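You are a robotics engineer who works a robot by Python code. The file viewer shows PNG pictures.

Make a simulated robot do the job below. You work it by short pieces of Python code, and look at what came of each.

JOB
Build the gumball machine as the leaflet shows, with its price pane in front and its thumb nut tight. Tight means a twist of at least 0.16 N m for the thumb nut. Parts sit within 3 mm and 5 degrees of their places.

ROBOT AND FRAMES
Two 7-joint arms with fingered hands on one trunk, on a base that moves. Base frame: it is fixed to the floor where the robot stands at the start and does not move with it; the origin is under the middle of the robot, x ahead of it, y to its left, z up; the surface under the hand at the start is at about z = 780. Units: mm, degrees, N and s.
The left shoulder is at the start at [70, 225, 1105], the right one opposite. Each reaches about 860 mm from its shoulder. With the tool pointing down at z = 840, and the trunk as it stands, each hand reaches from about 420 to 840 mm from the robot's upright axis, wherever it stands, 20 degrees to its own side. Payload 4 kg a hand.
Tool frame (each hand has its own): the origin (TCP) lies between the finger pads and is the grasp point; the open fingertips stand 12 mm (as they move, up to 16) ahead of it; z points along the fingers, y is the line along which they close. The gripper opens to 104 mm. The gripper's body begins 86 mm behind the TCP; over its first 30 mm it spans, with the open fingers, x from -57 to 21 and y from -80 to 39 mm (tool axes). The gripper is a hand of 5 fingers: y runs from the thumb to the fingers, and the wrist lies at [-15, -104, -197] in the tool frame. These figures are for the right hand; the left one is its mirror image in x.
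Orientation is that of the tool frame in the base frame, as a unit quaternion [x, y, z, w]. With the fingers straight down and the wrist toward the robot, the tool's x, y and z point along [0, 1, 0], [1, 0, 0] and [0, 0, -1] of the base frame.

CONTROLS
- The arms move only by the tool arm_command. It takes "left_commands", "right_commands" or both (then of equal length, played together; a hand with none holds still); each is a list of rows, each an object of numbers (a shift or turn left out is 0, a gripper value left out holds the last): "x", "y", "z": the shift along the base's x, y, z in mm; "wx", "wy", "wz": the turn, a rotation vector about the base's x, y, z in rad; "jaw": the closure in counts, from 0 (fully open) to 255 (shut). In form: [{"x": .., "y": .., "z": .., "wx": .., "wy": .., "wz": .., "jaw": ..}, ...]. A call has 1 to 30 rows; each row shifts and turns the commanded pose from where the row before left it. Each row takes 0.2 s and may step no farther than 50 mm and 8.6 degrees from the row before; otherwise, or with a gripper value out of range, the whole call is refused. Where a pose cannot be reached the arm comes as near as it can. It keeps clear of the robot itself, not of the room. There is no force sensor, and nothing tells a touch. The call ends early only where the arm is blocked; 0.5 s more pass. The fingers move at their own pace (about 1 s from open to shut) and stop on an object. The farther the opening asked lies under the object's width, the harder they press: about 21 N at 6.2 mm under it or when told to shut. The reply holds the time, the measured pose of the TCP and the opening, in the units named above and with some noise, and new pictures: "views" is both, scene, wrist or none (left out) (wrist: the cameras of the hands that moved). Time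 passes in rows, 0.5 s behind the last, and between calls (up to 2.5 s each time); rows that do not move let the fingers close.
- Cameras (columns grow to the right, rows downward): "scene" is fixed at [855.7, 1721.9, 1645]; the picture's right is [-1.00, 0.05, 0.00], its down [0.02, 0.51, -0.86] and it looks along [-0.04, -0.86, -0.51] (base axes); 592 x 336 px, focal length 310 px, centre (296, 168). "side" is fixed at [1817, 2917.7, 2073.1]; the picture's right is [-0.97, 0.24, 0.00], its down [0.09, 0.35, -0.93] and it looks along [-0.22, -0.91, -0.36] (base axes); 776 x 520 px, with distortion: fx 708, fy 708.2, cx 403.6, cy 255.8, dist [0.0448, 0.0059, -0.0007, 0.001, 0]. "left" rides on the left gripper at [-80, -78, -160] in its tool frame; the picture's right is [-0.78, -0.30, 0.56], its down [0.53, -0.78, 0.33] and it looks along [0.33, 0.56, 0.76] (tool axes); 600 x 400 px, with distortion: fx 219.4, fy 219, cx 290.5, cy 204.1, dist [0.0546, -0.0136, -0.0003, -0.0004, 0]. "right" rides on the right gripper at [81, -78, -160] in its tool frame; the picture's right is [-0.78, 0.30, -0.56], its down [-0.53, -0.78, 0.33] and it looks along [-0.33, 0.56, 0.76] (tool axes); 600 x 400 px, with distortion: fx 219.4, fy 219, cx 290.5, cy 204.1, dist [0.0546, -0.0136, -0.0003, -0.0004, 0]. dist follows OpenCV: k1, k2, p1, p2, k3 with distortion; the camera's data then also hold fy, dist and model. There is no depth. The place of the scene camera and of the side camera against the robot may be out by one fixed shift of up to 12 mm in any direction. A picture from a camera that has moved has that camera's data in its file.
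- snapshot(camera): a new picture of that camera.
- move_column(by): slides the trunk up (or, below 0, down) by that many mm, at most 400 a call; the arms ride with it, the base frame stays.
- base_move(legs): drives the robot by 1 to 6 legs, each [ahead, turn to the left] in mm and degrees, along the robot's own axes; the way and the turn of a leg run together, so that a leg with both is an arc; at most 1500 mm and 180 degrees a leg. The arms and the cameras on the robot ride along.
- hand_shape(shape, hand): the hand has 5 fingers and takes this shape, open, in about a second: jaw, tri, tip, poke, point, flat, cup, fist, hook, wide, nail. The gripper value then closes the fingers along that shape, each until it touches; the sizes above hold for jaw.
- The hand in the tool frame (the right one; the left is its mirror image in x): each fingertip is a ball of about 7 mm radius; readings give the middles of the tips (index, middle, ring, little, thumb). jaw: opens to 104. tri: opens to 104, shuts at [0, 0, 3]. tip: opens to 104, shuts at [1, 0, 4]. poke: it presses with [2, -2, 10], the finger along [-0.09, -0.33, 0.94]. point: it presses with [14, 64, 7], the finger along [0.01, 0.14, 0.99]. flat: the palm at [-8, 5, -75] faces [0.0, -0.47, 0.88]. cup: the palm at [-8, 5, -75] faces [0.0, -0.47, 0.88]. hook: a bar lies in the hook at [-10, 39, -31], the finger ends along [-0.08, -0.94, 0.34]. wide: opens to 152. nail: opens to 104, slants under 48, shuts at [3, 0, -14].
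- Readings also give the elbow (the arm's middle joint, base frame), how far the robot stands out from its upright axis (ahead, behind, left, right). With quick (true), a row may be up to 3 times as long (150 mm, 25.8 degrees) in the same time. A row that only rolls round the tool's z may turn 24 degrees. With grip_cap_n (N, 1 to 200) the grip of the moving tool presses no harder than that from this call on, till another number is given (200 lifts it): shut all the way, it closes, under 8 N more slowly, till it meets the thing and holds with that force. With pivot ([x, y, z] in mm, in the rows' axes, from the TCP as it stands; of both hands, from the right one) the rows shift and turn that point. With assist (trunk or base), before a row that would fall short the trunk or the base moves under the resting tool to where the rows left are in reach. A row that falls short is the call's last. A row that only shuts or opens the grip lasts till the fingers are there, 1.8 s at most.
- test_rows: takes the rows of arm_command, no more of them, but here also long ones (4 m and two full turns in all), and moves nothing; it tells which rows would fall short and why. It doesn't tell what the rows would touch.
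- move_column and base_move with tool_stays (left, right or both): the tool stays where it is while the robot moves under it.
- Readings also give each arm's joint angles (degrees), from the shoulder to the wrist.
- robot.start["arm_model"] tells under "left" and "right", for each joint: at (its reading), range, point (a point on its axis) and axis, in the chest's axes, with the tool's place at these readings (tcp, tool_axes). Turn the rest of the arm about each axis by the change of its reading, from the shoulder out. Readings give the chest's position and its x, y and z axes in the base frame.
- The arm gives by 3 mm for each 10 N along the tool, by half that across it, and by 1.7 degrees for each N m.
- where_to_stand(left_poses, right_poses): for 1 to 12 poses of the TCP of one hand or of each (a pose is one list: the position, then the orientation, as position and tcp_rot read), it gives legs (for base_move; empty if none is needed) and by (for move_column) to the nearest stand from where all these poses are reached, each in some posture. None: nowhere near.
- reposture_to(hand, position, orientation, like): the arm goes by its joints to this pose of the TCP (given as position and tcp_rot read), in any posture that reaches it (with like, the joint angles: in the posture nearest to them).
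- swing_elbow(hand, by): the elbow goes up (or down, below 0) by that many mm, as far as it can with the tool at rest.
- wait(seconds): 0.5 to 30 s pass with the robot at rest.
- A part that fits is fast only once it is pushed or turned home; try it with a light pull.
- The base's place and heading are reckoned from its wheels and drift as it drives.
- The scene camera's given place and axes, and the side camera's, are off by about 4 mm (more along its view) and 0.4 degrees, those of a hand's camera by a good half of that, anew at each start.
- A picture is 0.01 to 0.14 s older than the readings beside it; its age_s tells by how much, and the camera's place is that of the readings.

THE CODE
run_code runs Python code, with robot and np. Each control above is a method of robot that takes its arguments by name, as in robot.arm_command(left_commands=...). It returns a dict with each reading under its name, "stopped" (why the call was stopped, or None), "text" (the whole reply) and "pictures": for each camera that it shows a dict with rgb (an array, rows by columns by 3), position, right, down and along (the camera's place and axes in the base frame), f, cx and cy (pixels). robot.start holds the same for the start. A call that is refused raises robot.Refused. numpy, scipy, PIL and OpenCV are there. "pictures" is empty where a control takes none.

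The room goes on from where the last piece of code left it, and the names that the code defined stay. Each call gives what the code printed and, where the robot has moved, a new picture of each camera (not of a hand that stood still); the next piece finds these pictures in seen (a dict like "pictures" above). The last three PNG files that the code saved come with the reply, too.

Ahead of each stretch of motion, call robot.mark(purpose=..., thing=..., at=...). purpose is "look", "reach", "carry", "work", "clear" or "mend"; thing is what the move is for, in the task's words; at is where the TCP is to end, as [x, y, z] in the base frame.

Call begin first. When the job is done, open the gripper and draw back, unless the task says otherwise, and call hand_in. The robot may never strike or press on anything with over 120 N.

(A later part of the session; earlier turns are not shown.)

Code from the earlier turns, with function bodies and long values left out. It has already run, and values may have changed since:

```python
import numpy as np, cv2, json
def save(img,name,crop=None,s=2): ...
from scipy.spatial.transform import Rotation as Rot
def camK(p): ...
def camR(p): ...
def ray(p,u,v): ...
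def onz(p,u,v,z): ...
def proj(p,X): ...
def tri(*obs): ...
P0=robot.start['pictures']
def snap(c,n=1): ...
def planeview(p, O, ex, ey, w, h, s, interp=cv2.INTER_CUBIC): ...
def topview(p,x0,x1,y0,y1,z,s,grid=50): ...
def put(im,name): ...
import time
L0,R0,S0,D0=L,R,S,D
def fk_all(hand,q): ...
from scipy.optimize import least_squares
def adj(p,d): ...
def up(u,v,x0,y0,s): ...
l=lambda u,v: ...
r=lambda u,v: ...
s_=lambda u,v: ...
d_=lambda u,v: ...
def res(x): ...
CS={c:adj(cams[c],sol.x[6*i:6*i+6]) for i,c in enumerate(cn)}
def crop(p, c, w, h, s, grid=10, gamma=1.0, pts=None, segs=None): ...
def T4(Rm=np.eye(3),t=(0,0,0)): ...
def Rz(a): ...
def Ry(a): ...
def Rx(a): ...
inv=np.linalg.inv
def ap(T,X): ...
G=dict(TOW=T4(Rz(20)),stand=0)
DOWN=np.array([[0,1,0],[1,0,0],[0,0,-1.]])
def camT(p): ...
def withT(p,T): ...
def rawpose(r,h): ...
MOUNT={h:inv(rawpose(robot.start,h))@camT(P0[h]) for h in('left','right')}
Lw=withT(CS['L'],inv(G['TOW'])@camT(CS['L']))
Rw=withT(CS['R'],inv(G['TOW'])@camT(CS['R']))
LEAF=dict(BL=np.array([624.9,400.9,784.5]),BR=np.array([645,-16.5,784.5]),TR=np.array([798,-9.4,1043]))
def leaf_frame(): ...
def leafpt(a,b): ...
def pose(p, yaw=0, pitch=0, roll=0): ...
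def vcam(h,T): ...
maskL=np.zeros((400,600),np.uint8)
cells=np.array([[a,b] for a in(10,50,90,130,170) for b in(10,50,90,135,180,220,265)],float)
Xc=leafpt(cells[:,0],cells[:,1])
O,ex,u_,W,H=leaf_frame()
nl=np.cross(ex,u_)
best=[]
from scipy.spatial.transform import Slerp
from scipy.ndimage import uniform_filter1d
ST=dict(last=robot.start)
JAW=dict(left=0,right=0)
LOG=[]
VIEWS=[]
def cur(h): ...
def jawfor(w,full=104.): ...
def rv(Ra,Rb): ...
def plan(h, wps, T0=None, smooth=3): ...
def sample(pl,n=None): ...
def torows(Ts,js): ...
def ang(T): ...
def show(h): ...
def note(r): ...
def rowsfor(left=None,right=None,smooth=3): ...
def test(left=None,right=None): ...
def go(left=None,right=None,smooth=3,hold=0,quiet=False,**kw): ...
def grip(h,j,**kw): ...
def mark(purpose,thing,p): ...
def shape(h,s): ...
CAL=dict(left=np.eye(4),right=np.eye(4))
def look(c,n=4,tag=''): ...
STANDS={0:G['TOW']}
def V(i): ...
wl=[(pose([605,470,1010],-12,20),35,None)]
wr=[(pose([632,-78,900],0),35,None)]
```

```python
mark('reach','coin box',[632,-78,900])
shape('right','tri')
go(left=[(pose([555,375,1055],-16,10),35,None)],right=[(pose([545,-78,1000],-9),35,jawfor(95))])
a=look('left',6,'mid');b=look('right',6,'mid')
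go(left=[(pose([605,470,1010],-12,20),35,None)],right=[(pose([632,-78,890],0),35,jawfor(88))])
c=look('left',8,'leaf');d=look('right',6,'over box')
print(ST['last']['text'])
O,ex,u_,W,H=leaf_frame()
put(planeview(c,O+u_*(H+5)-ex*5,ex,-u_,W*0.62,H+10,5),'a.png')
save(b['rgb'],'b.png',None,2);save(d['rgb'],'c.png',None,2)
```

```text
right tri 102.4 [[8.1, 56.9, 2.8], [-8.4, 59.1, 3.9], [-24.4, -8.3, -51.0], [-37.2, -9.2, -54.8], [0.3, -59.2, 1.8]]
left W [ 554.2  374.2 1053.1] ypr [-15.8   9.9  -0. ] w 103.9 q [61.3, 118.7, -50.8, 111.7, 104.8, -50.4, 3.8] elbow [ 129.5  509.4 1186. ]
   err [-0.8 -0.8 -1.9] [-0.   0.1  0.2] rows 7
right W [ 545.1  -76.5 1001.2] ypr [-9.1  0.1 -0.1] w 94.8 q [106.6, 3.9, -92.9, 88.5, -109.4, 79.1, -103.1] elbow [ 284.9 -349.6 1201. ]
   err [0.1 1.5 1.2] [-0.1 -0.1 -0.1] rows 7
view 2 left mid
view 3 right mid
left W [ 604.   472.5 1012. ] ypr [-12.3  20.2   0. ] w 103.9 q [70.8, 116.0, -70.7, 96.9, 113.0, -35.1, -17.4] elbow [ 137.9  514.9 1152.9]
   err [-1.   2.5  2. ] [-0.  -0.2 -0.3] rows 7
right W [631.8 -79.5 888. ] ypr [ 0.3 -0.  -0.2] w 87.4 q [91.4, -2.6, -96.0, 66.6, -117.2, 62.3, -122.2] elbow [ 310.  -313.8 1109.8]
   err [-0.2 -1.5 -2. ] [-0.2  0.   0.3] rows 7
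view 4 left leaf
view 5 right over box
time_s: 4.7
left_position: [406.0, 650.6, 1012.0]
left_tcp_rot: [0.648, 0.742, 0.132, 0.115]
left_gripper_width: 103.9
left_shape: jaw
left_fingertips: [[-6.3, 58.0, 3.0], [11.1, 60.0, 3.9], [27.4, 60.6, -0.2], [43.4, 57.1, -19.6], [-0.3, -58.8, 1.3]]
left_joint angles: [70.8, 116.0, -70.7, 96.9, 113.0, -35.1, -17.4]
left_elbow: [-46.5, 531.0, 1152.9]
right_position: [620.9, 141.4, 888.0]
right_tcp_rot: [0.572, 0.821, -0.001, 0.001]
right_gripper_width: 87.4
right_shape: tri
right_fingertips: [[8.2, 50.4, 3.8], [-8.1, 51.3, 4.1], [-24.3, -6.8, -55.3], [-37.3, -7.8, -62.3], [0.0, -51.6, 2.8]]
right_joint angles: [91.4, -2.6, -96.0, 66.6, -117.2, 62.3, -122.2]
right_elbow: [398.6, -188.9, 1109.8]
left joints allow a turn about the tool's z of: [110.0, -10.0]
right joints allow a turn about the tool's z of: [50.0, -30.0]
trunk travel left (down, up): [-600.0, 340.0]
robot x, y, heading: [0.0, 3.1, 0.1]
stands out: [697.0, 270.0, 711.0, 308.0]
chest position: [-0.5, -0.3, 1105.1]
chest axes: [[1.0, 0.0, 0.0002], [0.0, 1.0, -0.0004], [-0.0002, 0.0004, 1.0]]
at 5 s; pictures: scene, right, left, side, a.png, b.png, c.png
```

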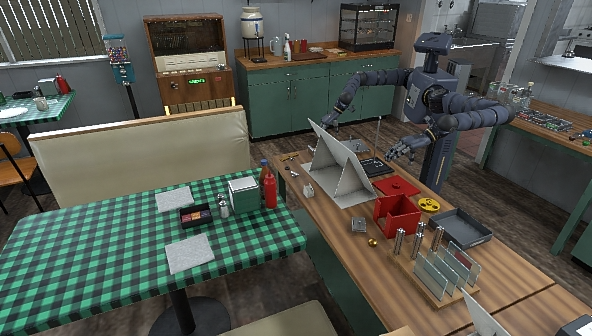

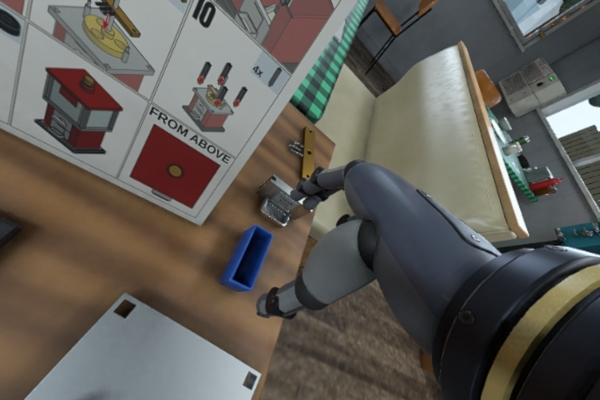

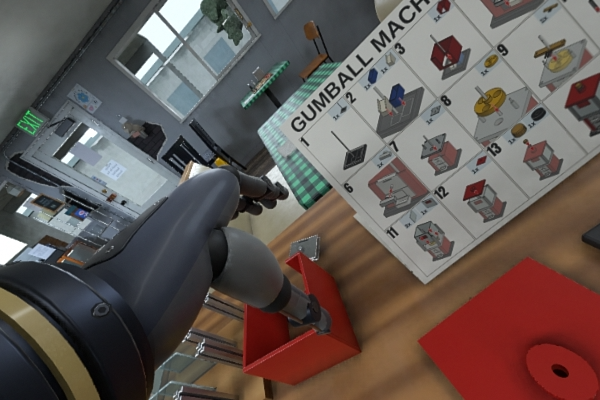

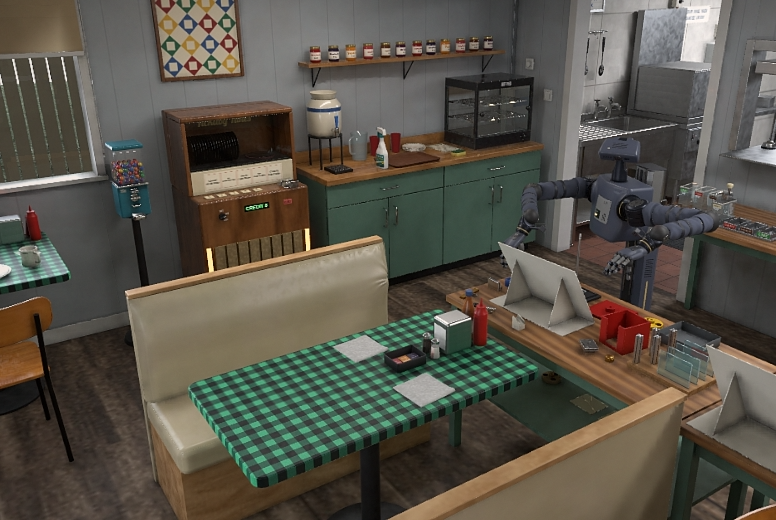

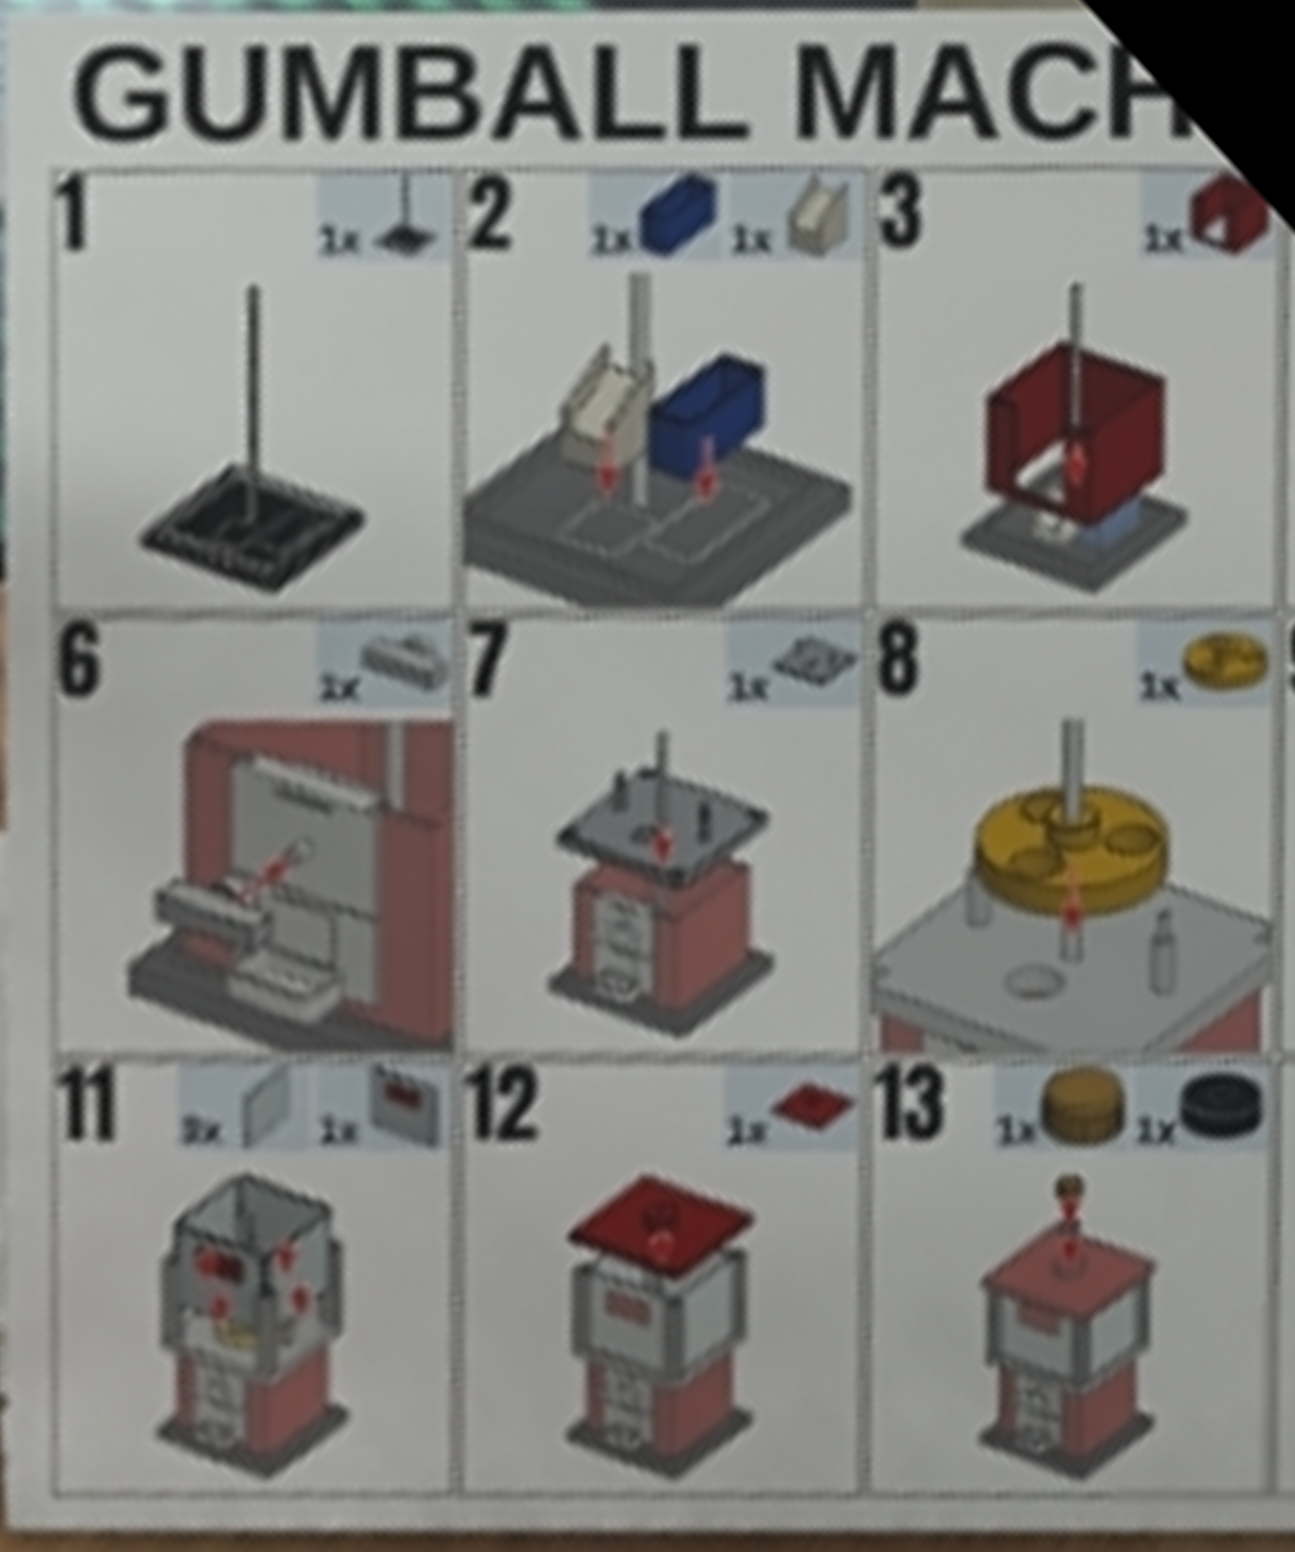

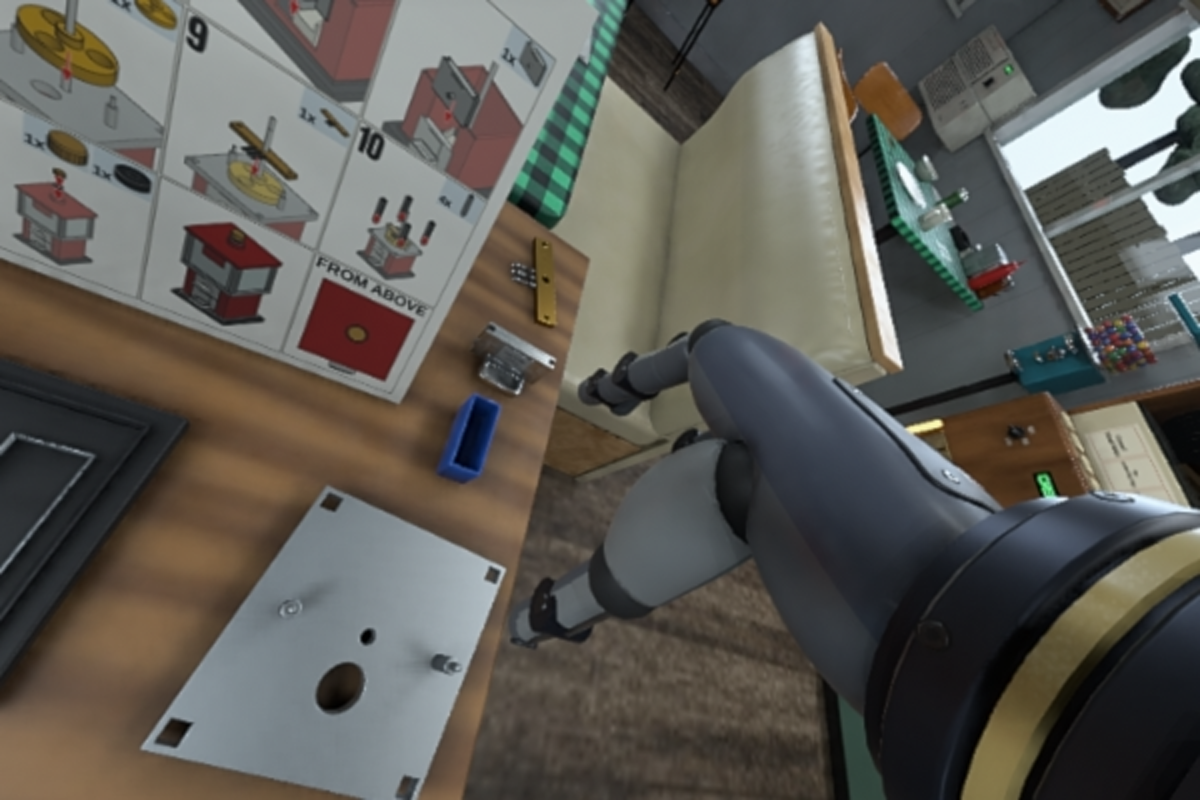

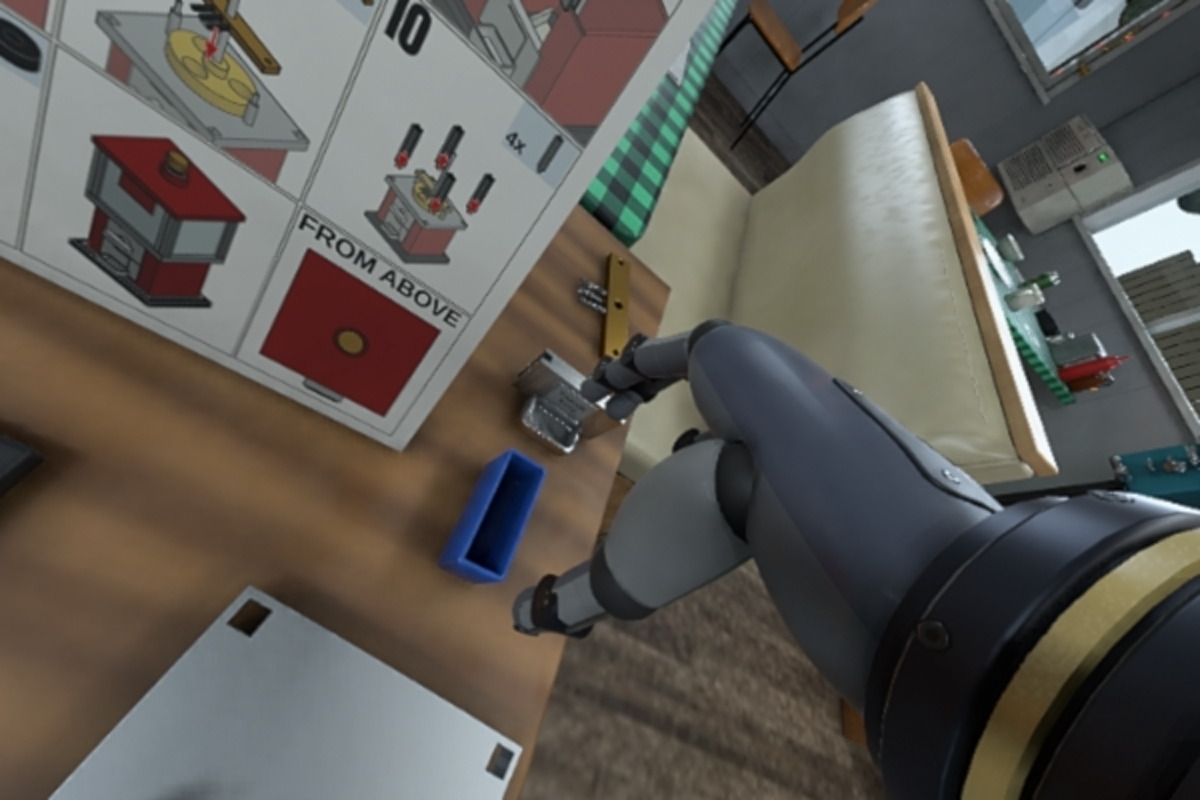

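```python
np.set_printoptions(precision=2)
for v in VIEWS:
    M=inv(v['tcp'])@camT(v['raw']);print(v['id'],v['cam'],M[:3,3],np.degrees(Rot.from_matrix(MOUNT[v['cam']][:3,:3].T@M[:3,:3]).as_rotvec()))
for r in [robot.start]+LOG:
    for h in('left','right'):
        p,Rm,_,_=fk_all(h,r[h+'_joint angles']);Cx=np.array(r['chest axes']).T
        print(h,r['time_s'],r[h+'_position'],r[h+'_tcp_rot'],Cx@p+r['chest position']-r[h+'_position'],np.degrees(rv(rawpose(r,h)[:3,:3],Cx@Rm)),r['chest position'])
put(planeview(V(5),O+u_*175+ex*235,ex,-u_,190,180,7),'a.png')
put(planeview(V(3),O+u_*280+ex*160,ex,-u_,265,280,5),'b.png')
```

```text
0 left [ -80.5  -78.6 -158. ] [0. 0. 0.]
1 right [  80.3  -77.4 -158.9] [ 0. -0. -0.]
2 left [ -79.11  -78.09 -160.97] [ 0.08  0.15 -0.04]
3 right [  78.16  -78.22 -158.12] [-0.    0.02 -0.14]
4 left [ -80.99  -77.68 -158.93] [ 0.    0.09 -0.05]
5 right [  80.17  -78.08 -160.08] [ 0.2  -0.05  0.04]
left 0.0 [377.1, 417.2, 1097.7] [0.707, 0.707, 0.0, 0.0] [-0.19 -1.13 -0.61] [ 0.07 -0.05 -0.06] [-0.2, -0.4, 1105.0]
right 0.0 [434.6, 74.6, 1106.1] [0.707, 0.707, 0.0, 0.0] [ 0.11 -1.13  0.83] [ 0.05 -0.06 -0.1 ] [-0.2, -0.4, 1105.0]
left 0.9 [377.0, 417.2, 1097.7] [0.707, 0.707, 0.0, 0.0] [-0.09 -1.13 -0.61] [ 0.07 -0.05 -0.06] [-0.2, -0.4, 1105.0]
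right 0.9 [434.6, 74.6, 1106.2] [0.707, 0.707, 0.0, 0.0] [ 0.11 -1.13  0.73] [ 0.05 -0.06 -0.1 ] [-0.2, -0.4, 1105.0]
left 2.9 [392.8, 541.2, 1053.1] [0.678, 0.73, 0.063, 0.059] [-0.23  0.57  1.69] [-0.04 -0.04 -0.05] [-0.2, -0.4, 1105.1]
right 2.9 [538.4, 114.5, 1001.2] [0.637, 0.771, 0.0, 0.001] [-0.13 -2.68 -0.77] [-0.19 -0.    0.07] [-0.2, -0.4, 1105.1]
left 4.7 [406.0, 650.6, 1012.0] [0.648, 0.742, 0.132, 0.115] [ 0.61 -1.15 -0.27] [-0.05  0.07 -0.02] [-0.5, -0.3, 1105.1]
right 4.7 [620.9, 141.4, 888.0] [0.572, 0.821, -0.001, 0.001] [ 0.17 -1.03  0.51] [ 0.1  -0.14 -0.07] [-0.5, -0.3, 1105.1]
at 5 s; pictures: a.png, b.png
```

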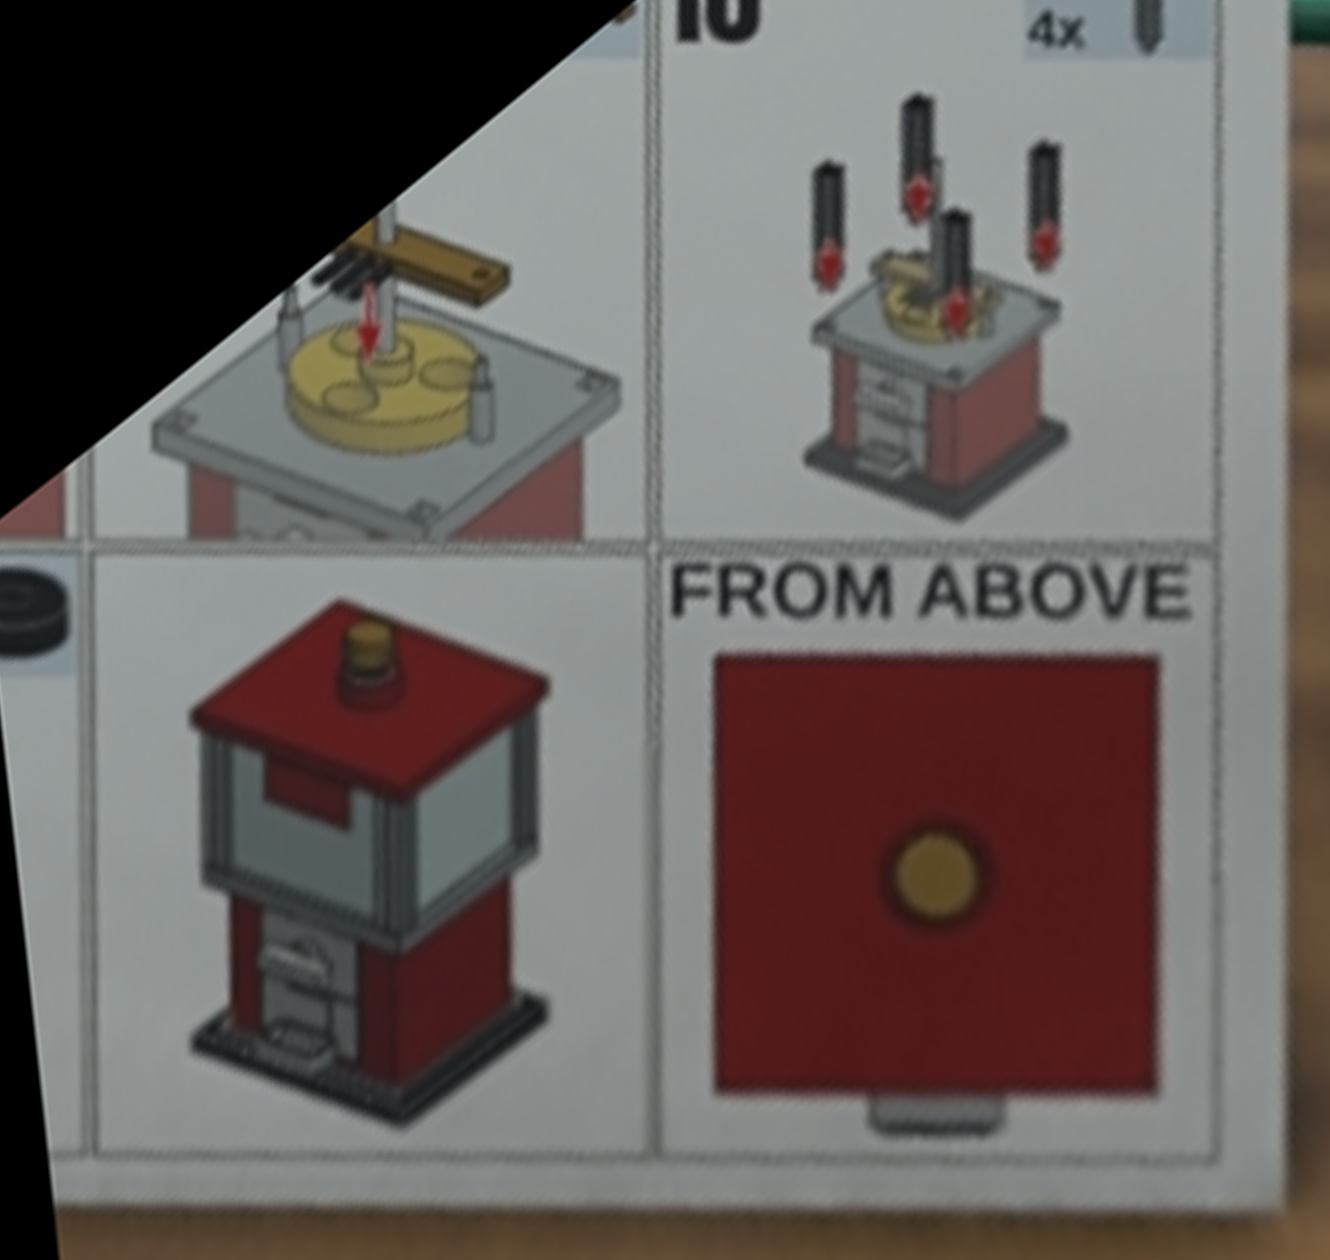

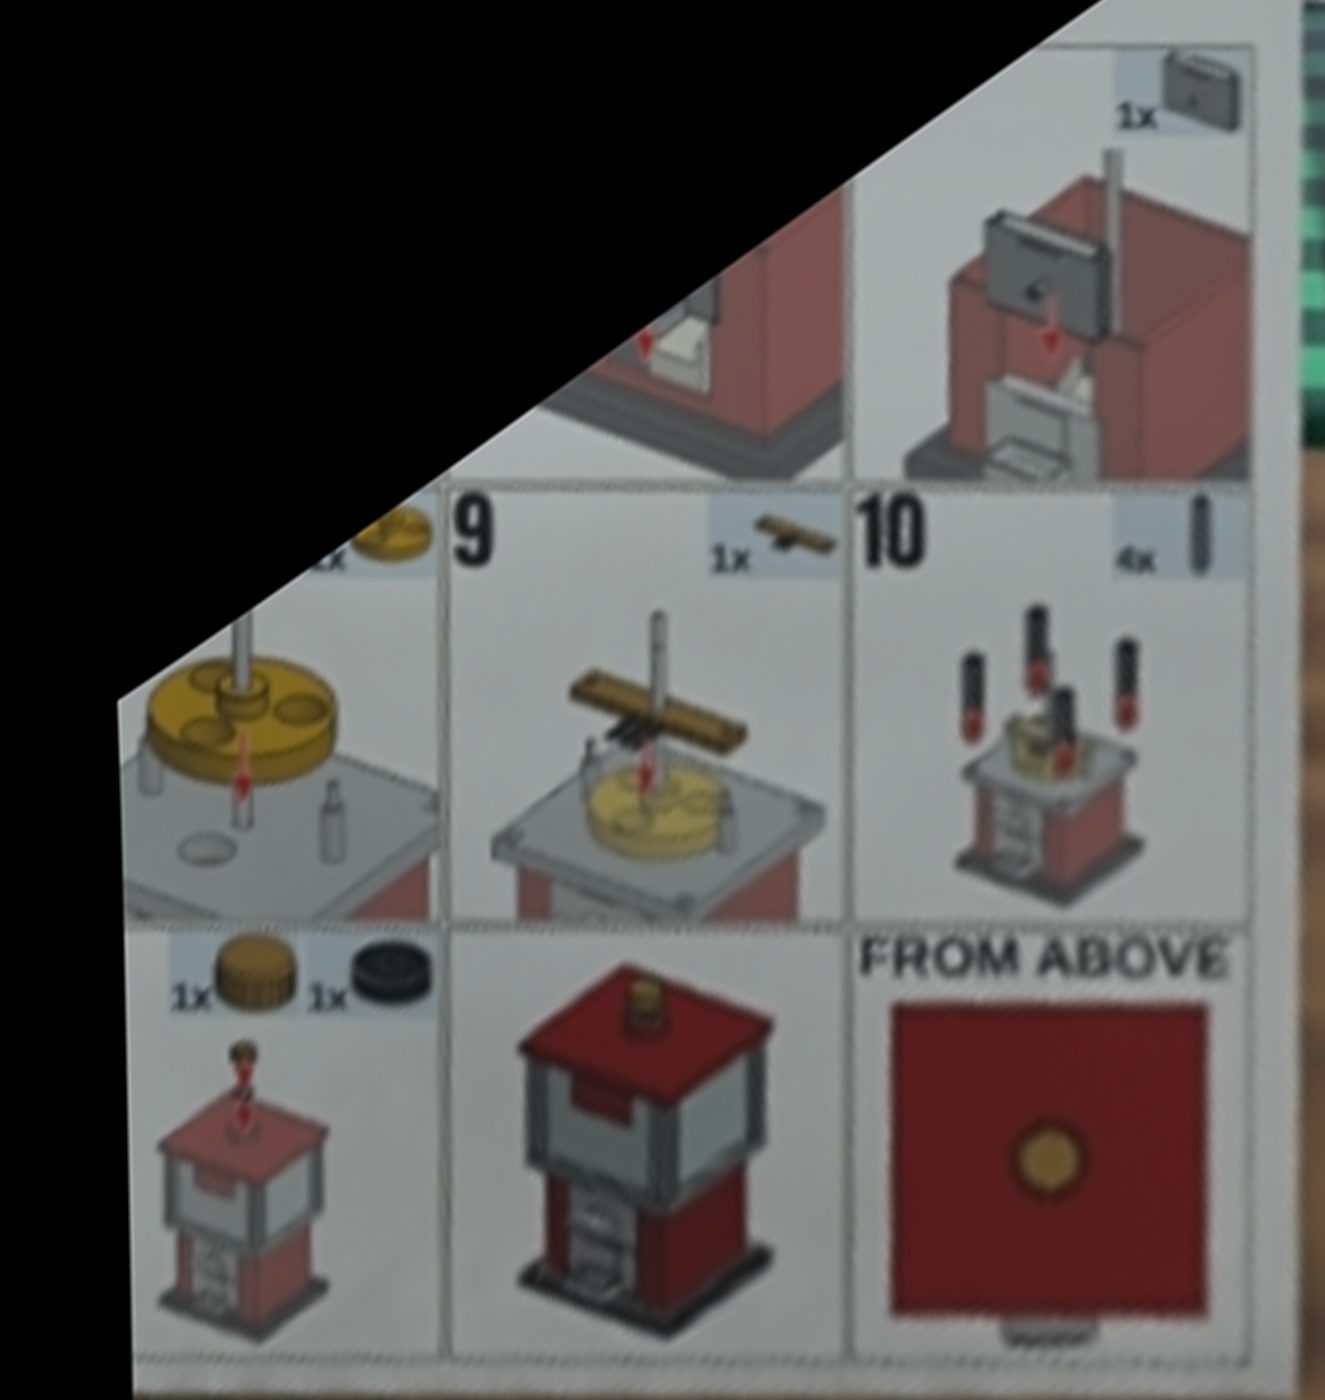

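```python
def fkpose(r,h,chest=True):
    p,Rm,_,_=fk_all(h,r[h+'_joint angles']);Cx=np.array(r['chest axes']).T
    U,_,Vt=np.linalg.svd(Cx@Rm)
    return T4(U@Vt,Cx@p+r['chest position'])
for v,r in zip(VIEWS,[robot.start,robot.start,LOG[1],LOG[1],LOG[2],LOG[2]]):
    v['read']=r
    M=inv(fkpose(r,v['cam']))@camT(v['raw']);print(v['id'],v['cam'],M[:3,3],np.degrees(Rot.from_matrix(MOUNT[v['cam']][:3,:3].T@M[:3,:3]).as_rotvec()))
for c in('left','right'):
    print(seen[c]['position'],VIEWS[4+(c=='right')]['raw']['position'],[robot.snapshot(camera=c)['pictures'][c]['position'] for _ in range(2)])
for h in('left','right'):
    for r in [robot.start]+LOG[1:]:
        T=inv(G['TOW'])@fkpose(r,h);T2=inv(G['TOW'])@rawpose(r,h);print(h,T[:3,3],ang(T),T2[:3,3],ang(T2))
```

```text
0 left [ -79.26  -78.19 -158.78] [-0.05  0.06 -0.06]
1 right [  81.44  -77.49 -158.08] [-0.   -0.02 -0.12]
2 left [ -79.87  -78.04 -159.26] [ 0.02  0.12 -0.03]
3 right [  80.33  -77.57 -159.11] [ 0.04 -0.09  0.03]
4 left [ -79.9   -78.22 -159.16] [ 0.05  0.01 -0.05]
5 right [  81.22  -77.51 -159.75] [ 0.09 -0.13 -0.09]
[ 290.4  553.1 1134.4] [ 290.4  553.1 1134.4] [array([ 290.4,  553.1, 1134.4]), array([ 290.4,  553.1, 1134.4])]
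[ 519.8  190.  1047.9] [ 519.8  190.  1047.9] [array([ 519.8,  190. , 1047.9]), array([ 519.8,  190. , 1047.9])]
left [ 496.48  262.07 1097.09] [-20.06   0.05   0.07] [ 497.05  263.06 1097.7 ] [-20.  -0.   0.]
left [ 554.19  374.83 1054.79] [-15.82   9.94  -0.08] [ 554.21  374.22 1053.1 ] [-15.77   9.9   -0.04]
left [ 604.21  471.22 1011.73] [-12.28  20.07  -0.02] [ 604.03  472.5  1012.  ] [-12.26  20.15   0.02]
right [ 433.62  -79.64 1106.93] [-20.1    0.06   0.05] [ 433.91  -78.54 1106.1 ] [-20.  -0.   0.]
right [ 544.05  -79.02 1000.43] [-9.05  0.04 -0.28] [ 545.09  -76.55 1001.2 ] [-9.13  0.07 -0.09]
right [631.62 -80.51 888.51] [ 0.2   0.14 -0.12] [631.82 -79.49 888.  ] [ 0.27 -0.03 -0.16]
at 5 s; pictures: none, as the robot has not moved
```

```python
MOUNT={h:np.mean([inv(fkpose(v['read'],h))@camT(v['raw']) for v in VIEWS if v['cam']==h],0) for h in('left','right')}
for h in MOUNT:
    U,_,Vt=np.linalg.svd(MOUNT[h][:3,:3]);MOUNT[h][:3,:3]=U@Vt
def se3(d): return T4(Rot.from_rotvec(np.radians(d[3:6])).as_matrix(),d[:3])
def unse3(T): return np.r_[T[:3,3],np.degrees(Rot.from_matrix(T[:3,:3]).as_rotvec())]
def fproj(K,d,Xc):
    z=np.maximum(Xc[...,2],1e-3);x=Xc[...,0]/z;y=Xc[...,1]/z;r2=x*x+y*y;k=1+d[0]*r2+d[1]*r2*r2+d[4]*r2**3
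    return np.stack([K[0,0]*(x*k+2*d[2]*x*y+d[3]*(r2+2*x*x))+K[0,2],K[1,1]*(y*k+d[2]*(r2+2*y*y)+2*d[3]*x*y)+K[1,2]],-1)
def proj(p,X):
    X=np.atleast_2d(np.array(X,float));K,d=camK(p);return fproj(K,d,(X-p['position'])@camR(p).T)
def gray(p):
    g=(p['rgb'].astype(np.float32)/255).mean(2);return g
def patch(p,g,X,e1,e2,half,step):
    a=np.arange(-half,half+1)*step;A,B=np.meshgrid(a,a)
    Xs=X+A[...,None]*e1+B[...,None]*e2
    if ((Xs-p['position'])@p['along']).min()<30: return None
    q=proj(p,Xs.reshape(-1,3)).reshape(*A.shape,2).astype(np.float32)
    if q.min()<1 or q[...,0].max()>g.shape[1]-2 or q[...,1].max()>g.shape[0]-2: return None
    return cv2.remap(g,q[...,0],q[...,1],cv2.INTER_CUBIC)
def resol(p,X,e1,e2):
    q=proj(p,[X,X+e1,X+e2]);return np.linalg.svd(q[1:]-q[0],compute_uv=False)[1]
def matchpatch(ref,big,step):
    c=cv2.matchTemplate(big,ref,cv2.TM_CCOEFF_NORMED);j,i=np.unravel_index(c.argmax(),c.shape)
    if i in(0,c.shape[1]-1) or j in(0,c.shape[0]-1): return None,0
    w=c[j-1:j+2,i-1:i+2];gx=(w[1,2]-w[1,0])/2;gy=(w[2,1]-w[0,1])/2
    Hh=np.array([[w[1,2]-2*w[1,1]+w[1,0],(w[2,2]+w[0,0]-w[0,2]-w[2,0])/4],[0,w[2,1]-2*w[1,1]+w[0,1]]]);Hh[1,0]=Hh[0,1]
    if np.linalg.eigvalsh(Hh).max()>-1e-4: return None,0
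    d=-np.linalg.solve(Hh,[gx,gy])
    if np.abs(d).max()>1: return None,0
    return (np.array([i,j])+d-(c.shape[0]-1)/2)*step,c[j,i]
def buildtracks(ids,search=6):
    O,ex,u_,W,H=leaf_frame();vs=[V(i) for i in ids];gs=[gray(v) for v in vs];tr=[]
    for a in np.arange(14,W-10,14):
        for b in np.arange(14,H-10,14):
            X=O+ex*a+u_*b;cand=[]
            for k,v in enumerate(vs):
                pt=patch(v,gs[k],X,ex,u_,13,.75)
                if pt is None or pt.mean()<0.27 or np.percentile(pt,80)<0.42: continue
                cand.append((resol(v,X,ex,u_),k,pt))
            if len(cand)<2: continue
            cand.sort(key=lambda t:-t[0]);_,k0,ref=cand[0]
            rb=cv2.GaussianBlur(ref,(0,0),1.2);gx=cv2.Sobel(rb,-1,1,0);gy=cv2.Sobel(rb,-1,0,1)
            ev=np.linalg.eigvalsh([[np.mean(gx*gx),np.mean(gx*gy)],[np.mean(gx*gy),np.mean(gy*gy)]])
            if ev[0]<0.004: continue
            ob={ids[k0]:proj(vs[k0],X)[0]}
            for rs,k,_ in cand[1:]:
                big=patch(vs[k],gs[k],X,ex,u_,13+int(search/.75),.75)
                if big is None: continue
                d,sc=matchpatch(cv2.GaussianBlur(ref,(0,0),1.0),big,.75)
                if d is not None and sc>0.88: ob[ids[k]]=proj(vs[k],X+ex*d[0]+u_*d[1])[0]
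            if len(ob)>1: tr.append(dict(ab=np.array([a,b]),ob=ob,ref=ref))
    return tr
TRK=buildtracks(list(range(6)));print(len(TRK),[sum(i in t['ob'] for t in TRK) for i in range(6)])
def sifttracks(ids,maxd=2.5):
    sf=cv2.SIFT_create(contrastThreshold=0.015);F={}
    for i in ids:
        v=V(i);g=cv2.cvtColor(v['rgb'],cv2.COLOR_RGB2GRAY)
        m=255-255*(cv2.dilate(maskL,np.ones((25,25))) if VIEWS[i]['cam']=='left' else cv2.dilate(np.roll(maskL[:,::-1],-18,1).copy(),np.ones((45,45))))
        kp,de=sf.detectAndCompute(g,m.astype(np.uint8));uv=np.array([k.pt for k in kp])-0.25;K,d=camK(v)
        n=cv2.undistortPointsIter(uv[:,None,:],K,d,None,None,(3,50,1e-9))[:,0];r=np.c_[n,np.ones(len(n))]@camR(v);r/=np.linalg.norm(r,axis=1)[:,None]
        de=np.sqrt(de/de.sum(1)[:,None]);F[i]=(uv,de,r,v['position'],np.array([k.size for k in kp]))
    par={}
    def find(a):
        while par.setdefault(a,a)!=a:a=par[a]
        return a
    for a in ids:
        for b in ids:
            if b<=a: continue
            ua,da,ra,oa,sa=F[a];ub,db,rb,ob,sb=F[b]
            Dm=np.sqrt(np.maximum(2-2*da@db.T,0));t=ob-oa
            if np.linalg.norm(t)<20: continue
            nn=np.cross(t,ra);nn/=np.linalg.norm(nn,axis=1)[:,None];E=np.abs(nn@rb.T)*219
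            Dm[E>maxd*2]=2;j=Dm.argmin(1);s=np.sort(Dm,1)
            for k in np.where((s[:,0]<0.42)&(s[:,0]<0.75*s[:,1])&(Dm.argmin(0)[j]==np.arange(len(j)))&(sa<8))[0]:
                par[find((a,k))]=find((b,j[k]))
    gr={}
    for a in list(par):gr.setdefault(find(a),[]).append(a)
    out=[]
    for g in gr.values():
        if len({a for a,_ in g})<len(g):continue
        ob={a:F[a][0][k] for a,k in g};X,e=tri(*[(V(a),*uv) for a,uv in ob.items()])
        dep=[(X-V(a)['position'])@V(a)['along'] for a in ob]
        if min(dep)<120 or max(dep)>7000: continue
        if max(np.linalg.norm(proj(V(a),X)[0]-uv) for a,uv in ob.items())>maxd:continue
        out.append(dict(X=X,ob=ob))
    return out
STR=sifttracks(list(range(6)));print(len(STR),[sum(i in t['ob'] for t in STR) for i in range(6)])
```

```text
338 [270, 137, 324, 123, 234, 70]
889 [307, 331, 522, 395, 354, 182]
at 5 s; pictures: none, as the robot has not moved
```

```python
K0,d0=camK(P0['left'])
def norm_rays(uv):
    n=cv2.undistortPointsIter(np.array(uv,float)[:,None,:],K0,d0,None,None,(3,50,1e-9))[:,0];r=np.c_[n,np.ones(len(n))];return r/np.linalg.norm(r,axis=1)[:,None]
def pack(tr,ids):
    pi=[];vi=[];uv=[]
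    k=0
    for t in tr:
        ob={i:q for i,q in t['ob'].items() if i in ids}
        if len(ob)<2: continue
        for i,q in ob.items(): pi.append(k);vi.append(ids.index(i));uv.append(q)
        k+=1
    return np.array(pi),np.array(vi),np.array(uv),norm_rays(uv),k
def trires(Ts,pk,plane=None,w0=None):
    pi,vi,uv,rc,n=pk;Rm=Ts[vi,:3,:3];o=Ts[vi,:3,3];r=np.einsum('nij,nj->ni',Rm,rc);M=np.eye(3)-r[:,:,None]*r[:,None,:];w=np.ones(len(pi))
    for it in range(2):
        A=np.zeros((n,3,3));b=np.zeros((n,3));np.add.at(A,pi,M*w[:,None,None]);np.add.at(b,pi,np.einsum('nij,nj->ni',M,o)*w[:,None])
        if plane is not None:
            nn,dd=plane;A+=1e4*np.outer(nn,nn);b+=1e4*nn*dd
        X=np.linalg.solve(A+1e-12*np.eye(3),b[...,None])[...,0];w=(300/np.linalg.norm(X[pi]-o,axis=1)/rc[:,2]**1.5)**2
    Xc=np.einsum('nji,nj->ni',Rm,X[pi]-o)
    return fproj(K0,d0,Xc)-uv,X
def ba(ids,TRK,STR,sp=0.4,sr=0.04,verbose=True):
    pk1=pack(TRK,ids);pk2=pack(STR,ids);O,ex,u_,W,H=leaf_frame();nl=np.cross(ex,u_);C=O+ex*W/2+u_*H/2
    sts=sorted({VIEWS[i]['stand'] for i in ids}-{0});ns=len(sts);n=len(ids)
    raw=[camT(VIEWS[i]['raw']) for i in ids]
    def unp(x):
        cal=dict(left=se3(x[:6]),right=se3(x[6:12]));st={0:STANDS[0]}
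        for k,s in enumerate(sts):
            d=x[15+3*k:18+3*k];st[s]=STANDS[s]@T4(t=(500,170,0))@T4(Rz(d[2]),(d[0],d[1],0))@T4(t=(-500,-170,0))
        fx=x[15+3*ns:].reshape(n,6)
        Ts=np.array([inv(st[VIEWS[i]['stand']])@raw[k]@cal[VIEWS[i]['cam']]@se3(fx[k]) for k,i in enumerate(ids)])
        nn=nl+ex*x[12]/100+u_*x[13]/100;nn/=np.linalg.norm(nn);return cal,st,fx,Ts,(nn,nn@C+x[14])
    w1=np.ones(len(pk1[0]));w2=np.ones(len(pk2[0]))
    def res(x):
        cal,st,fx,Ts,pl=unp(x);e1,_=trires(Ts,pk1,pl);e2,_=trires(Ts,pk2)
        return np.r_[(e1*w1[:,None]).ravel()/0.25,(e2*w2[:,None]).ravel()/0.35,x[:3]/2,x[3:6]/.2,x[6:9]/2,x[9:12]/.2,(fx[:,:3]/sp).ravel(),(fx[:,3:]/sr).ravel()]
    x=np.r_[unse3(CAL['left']),unse3(CAL['right']),np.zeros(3+3*ns),np.concatenate([unse3(VIEWS[i].get('fix',np.eye(4))) for i in ids])]
    for it,c in enumerate((1.5,0.6,0.35,0.3)):
        cal,st,fx,Ts,pl=unp(x);e1,_=trires(Ts,pk1,pl);e2,_=trires(Ts,pk2)
        w1=1/np.sqrt(1+(np.linalg.norm(e1,axis=1)/c)**2);w2=1/np.sqrt(1+(np.linalg.norm(e2,axis=1)/c)**2)**1.5
        so=least_squares(res,x,method='lm',max_nfev=4*len(x));x=so.x
    cal,st,fx,Ts,pl=unp(x);e1,X1=trires(Ts,pk1,pl);e2,X2=trires(Ts,pk2)
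    sd=np.sqrt(np.diag(np.linalg.pinv(so.jac.T@so.jac)))
    if verbose:
        print('cal L',x[:6],'+-',sd[:6]);print('cal R',x[6:12],'+-',sd[6:12]);print('plane',x[12:15],'stands',x[15:15+3*ns])
        for k,i in enumerate(ids):print(i,fx[k],np.median(np.linalg.norm(e1[pk1[1]==k],axis=1)).round(2),np.median(np.linalg.norm(e2[pk2[1]==k],axis=1)).round(2))
    return dict(cal=cal,st=st,fx=fx,ids=ids,pl=pl,X1=X1,X2=X2)
def apply_ba(b):
    CAL.update(b['cal']);STANDS.update(b['st']);G['TOW']=STANDS[G['stand']]
    for i,f in zip(b['ids'],b['fx']):VIEWS[i]['fix']=se3(f)
    nn,dd=b['pl']
    for k in LEAF: LEAF[k]=LEAF[k]-nn*(nn@LEAF[k]-dd)
t=time.time();b=ba(list(range(6)),TRK,STR);print(time.time()-t)
apply_ba(b);TRK=buildtracks(list(range(6)),3);STR=sifttracks(list(range(6)),1.5)
b=ba(list(range(6)),TRK,STR);apply_ba(b);print(LEAF,b['pl'],np.degrees(np.arcsin(b['pl'][0][2])))
```

```text
cal L [ 1.51 -2.3   0.55 -0.08  0.02  0.1 ] +- [0.87 1.04 0.68 0.08 0.09 0.09]
cal R [-2.78  1.57 -2.66  0.13 -0.01 -0.03] +- [1.09 1.   0.86 0.1  0.09 0.08]
plane [-0.44 -1.05  6.27] stands []
0 [-0.37 -0.23 -0.27  0.01  0.   -0.02] 0.06 0.14
1 [ 0.1   0.4   0.07 -0.01 -0.02 -0.01] 0.06 0.17
2 [ 0.12  0.25  0.11 -0.01 -0.03 -0.  ] 0.05 0.11
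3 [ 0.07 -0.54 -0.31  0.03  0.02  0.02] 0.05 0.13
4 [ 0.31 -0.11  0.18  0.    0.03  0.02] 0.05 0.09
5 [-0.28  0.2   0.14 -0.02 -0.   -0.  ] 0.07 0.15
8.499408960342407
cal L [ 1.57 -2.29  0.59 -0.08  0.02  0.09] +- [0.85 1.03 0.68 0.08 0.08 0.09]
cal R [-2.83  1.53 -2.59  0.13 -0.02 -0.05] +- [1.07 0.99 0.8  0.09 0.09 0.09]
plane [ 0.02 -0.01  0.08] stands []
0 [-0.4  -0.22 -0.29  0.01  0.   -0.01] 0.06 0.14
1 [ 0.12  0.41  0.07 -0.01 -0.02 -0.01] 0.05 0.17
2 [ 0.14  0.23  0.13 -0.02 -0.03 -0.  ] 0.04 0.11
3 [ 0.08 -0.54 -0.32  0.03  0.02  0.02] 0.05 0.14
4 [ 0.33 -0.11  0.19  0.    0.03  0.02] 0.05 0.09
5 [-0.32  0.19  0.14 -0.02  0.   -0.01] 0.07 0.15
{'BL': array([621.55, 400.76, 786.44]), 'BR': array([640.12, -16.71, 787.33]), 'TR': array([ 790.37,   -9.73, 1047.42])} (array([-0.86, -0.04,  0.5 ]), np.float64(-158.82586272242918)) 30.04140837886925
at 5 s; pictures: none, as the robot has not moved
```

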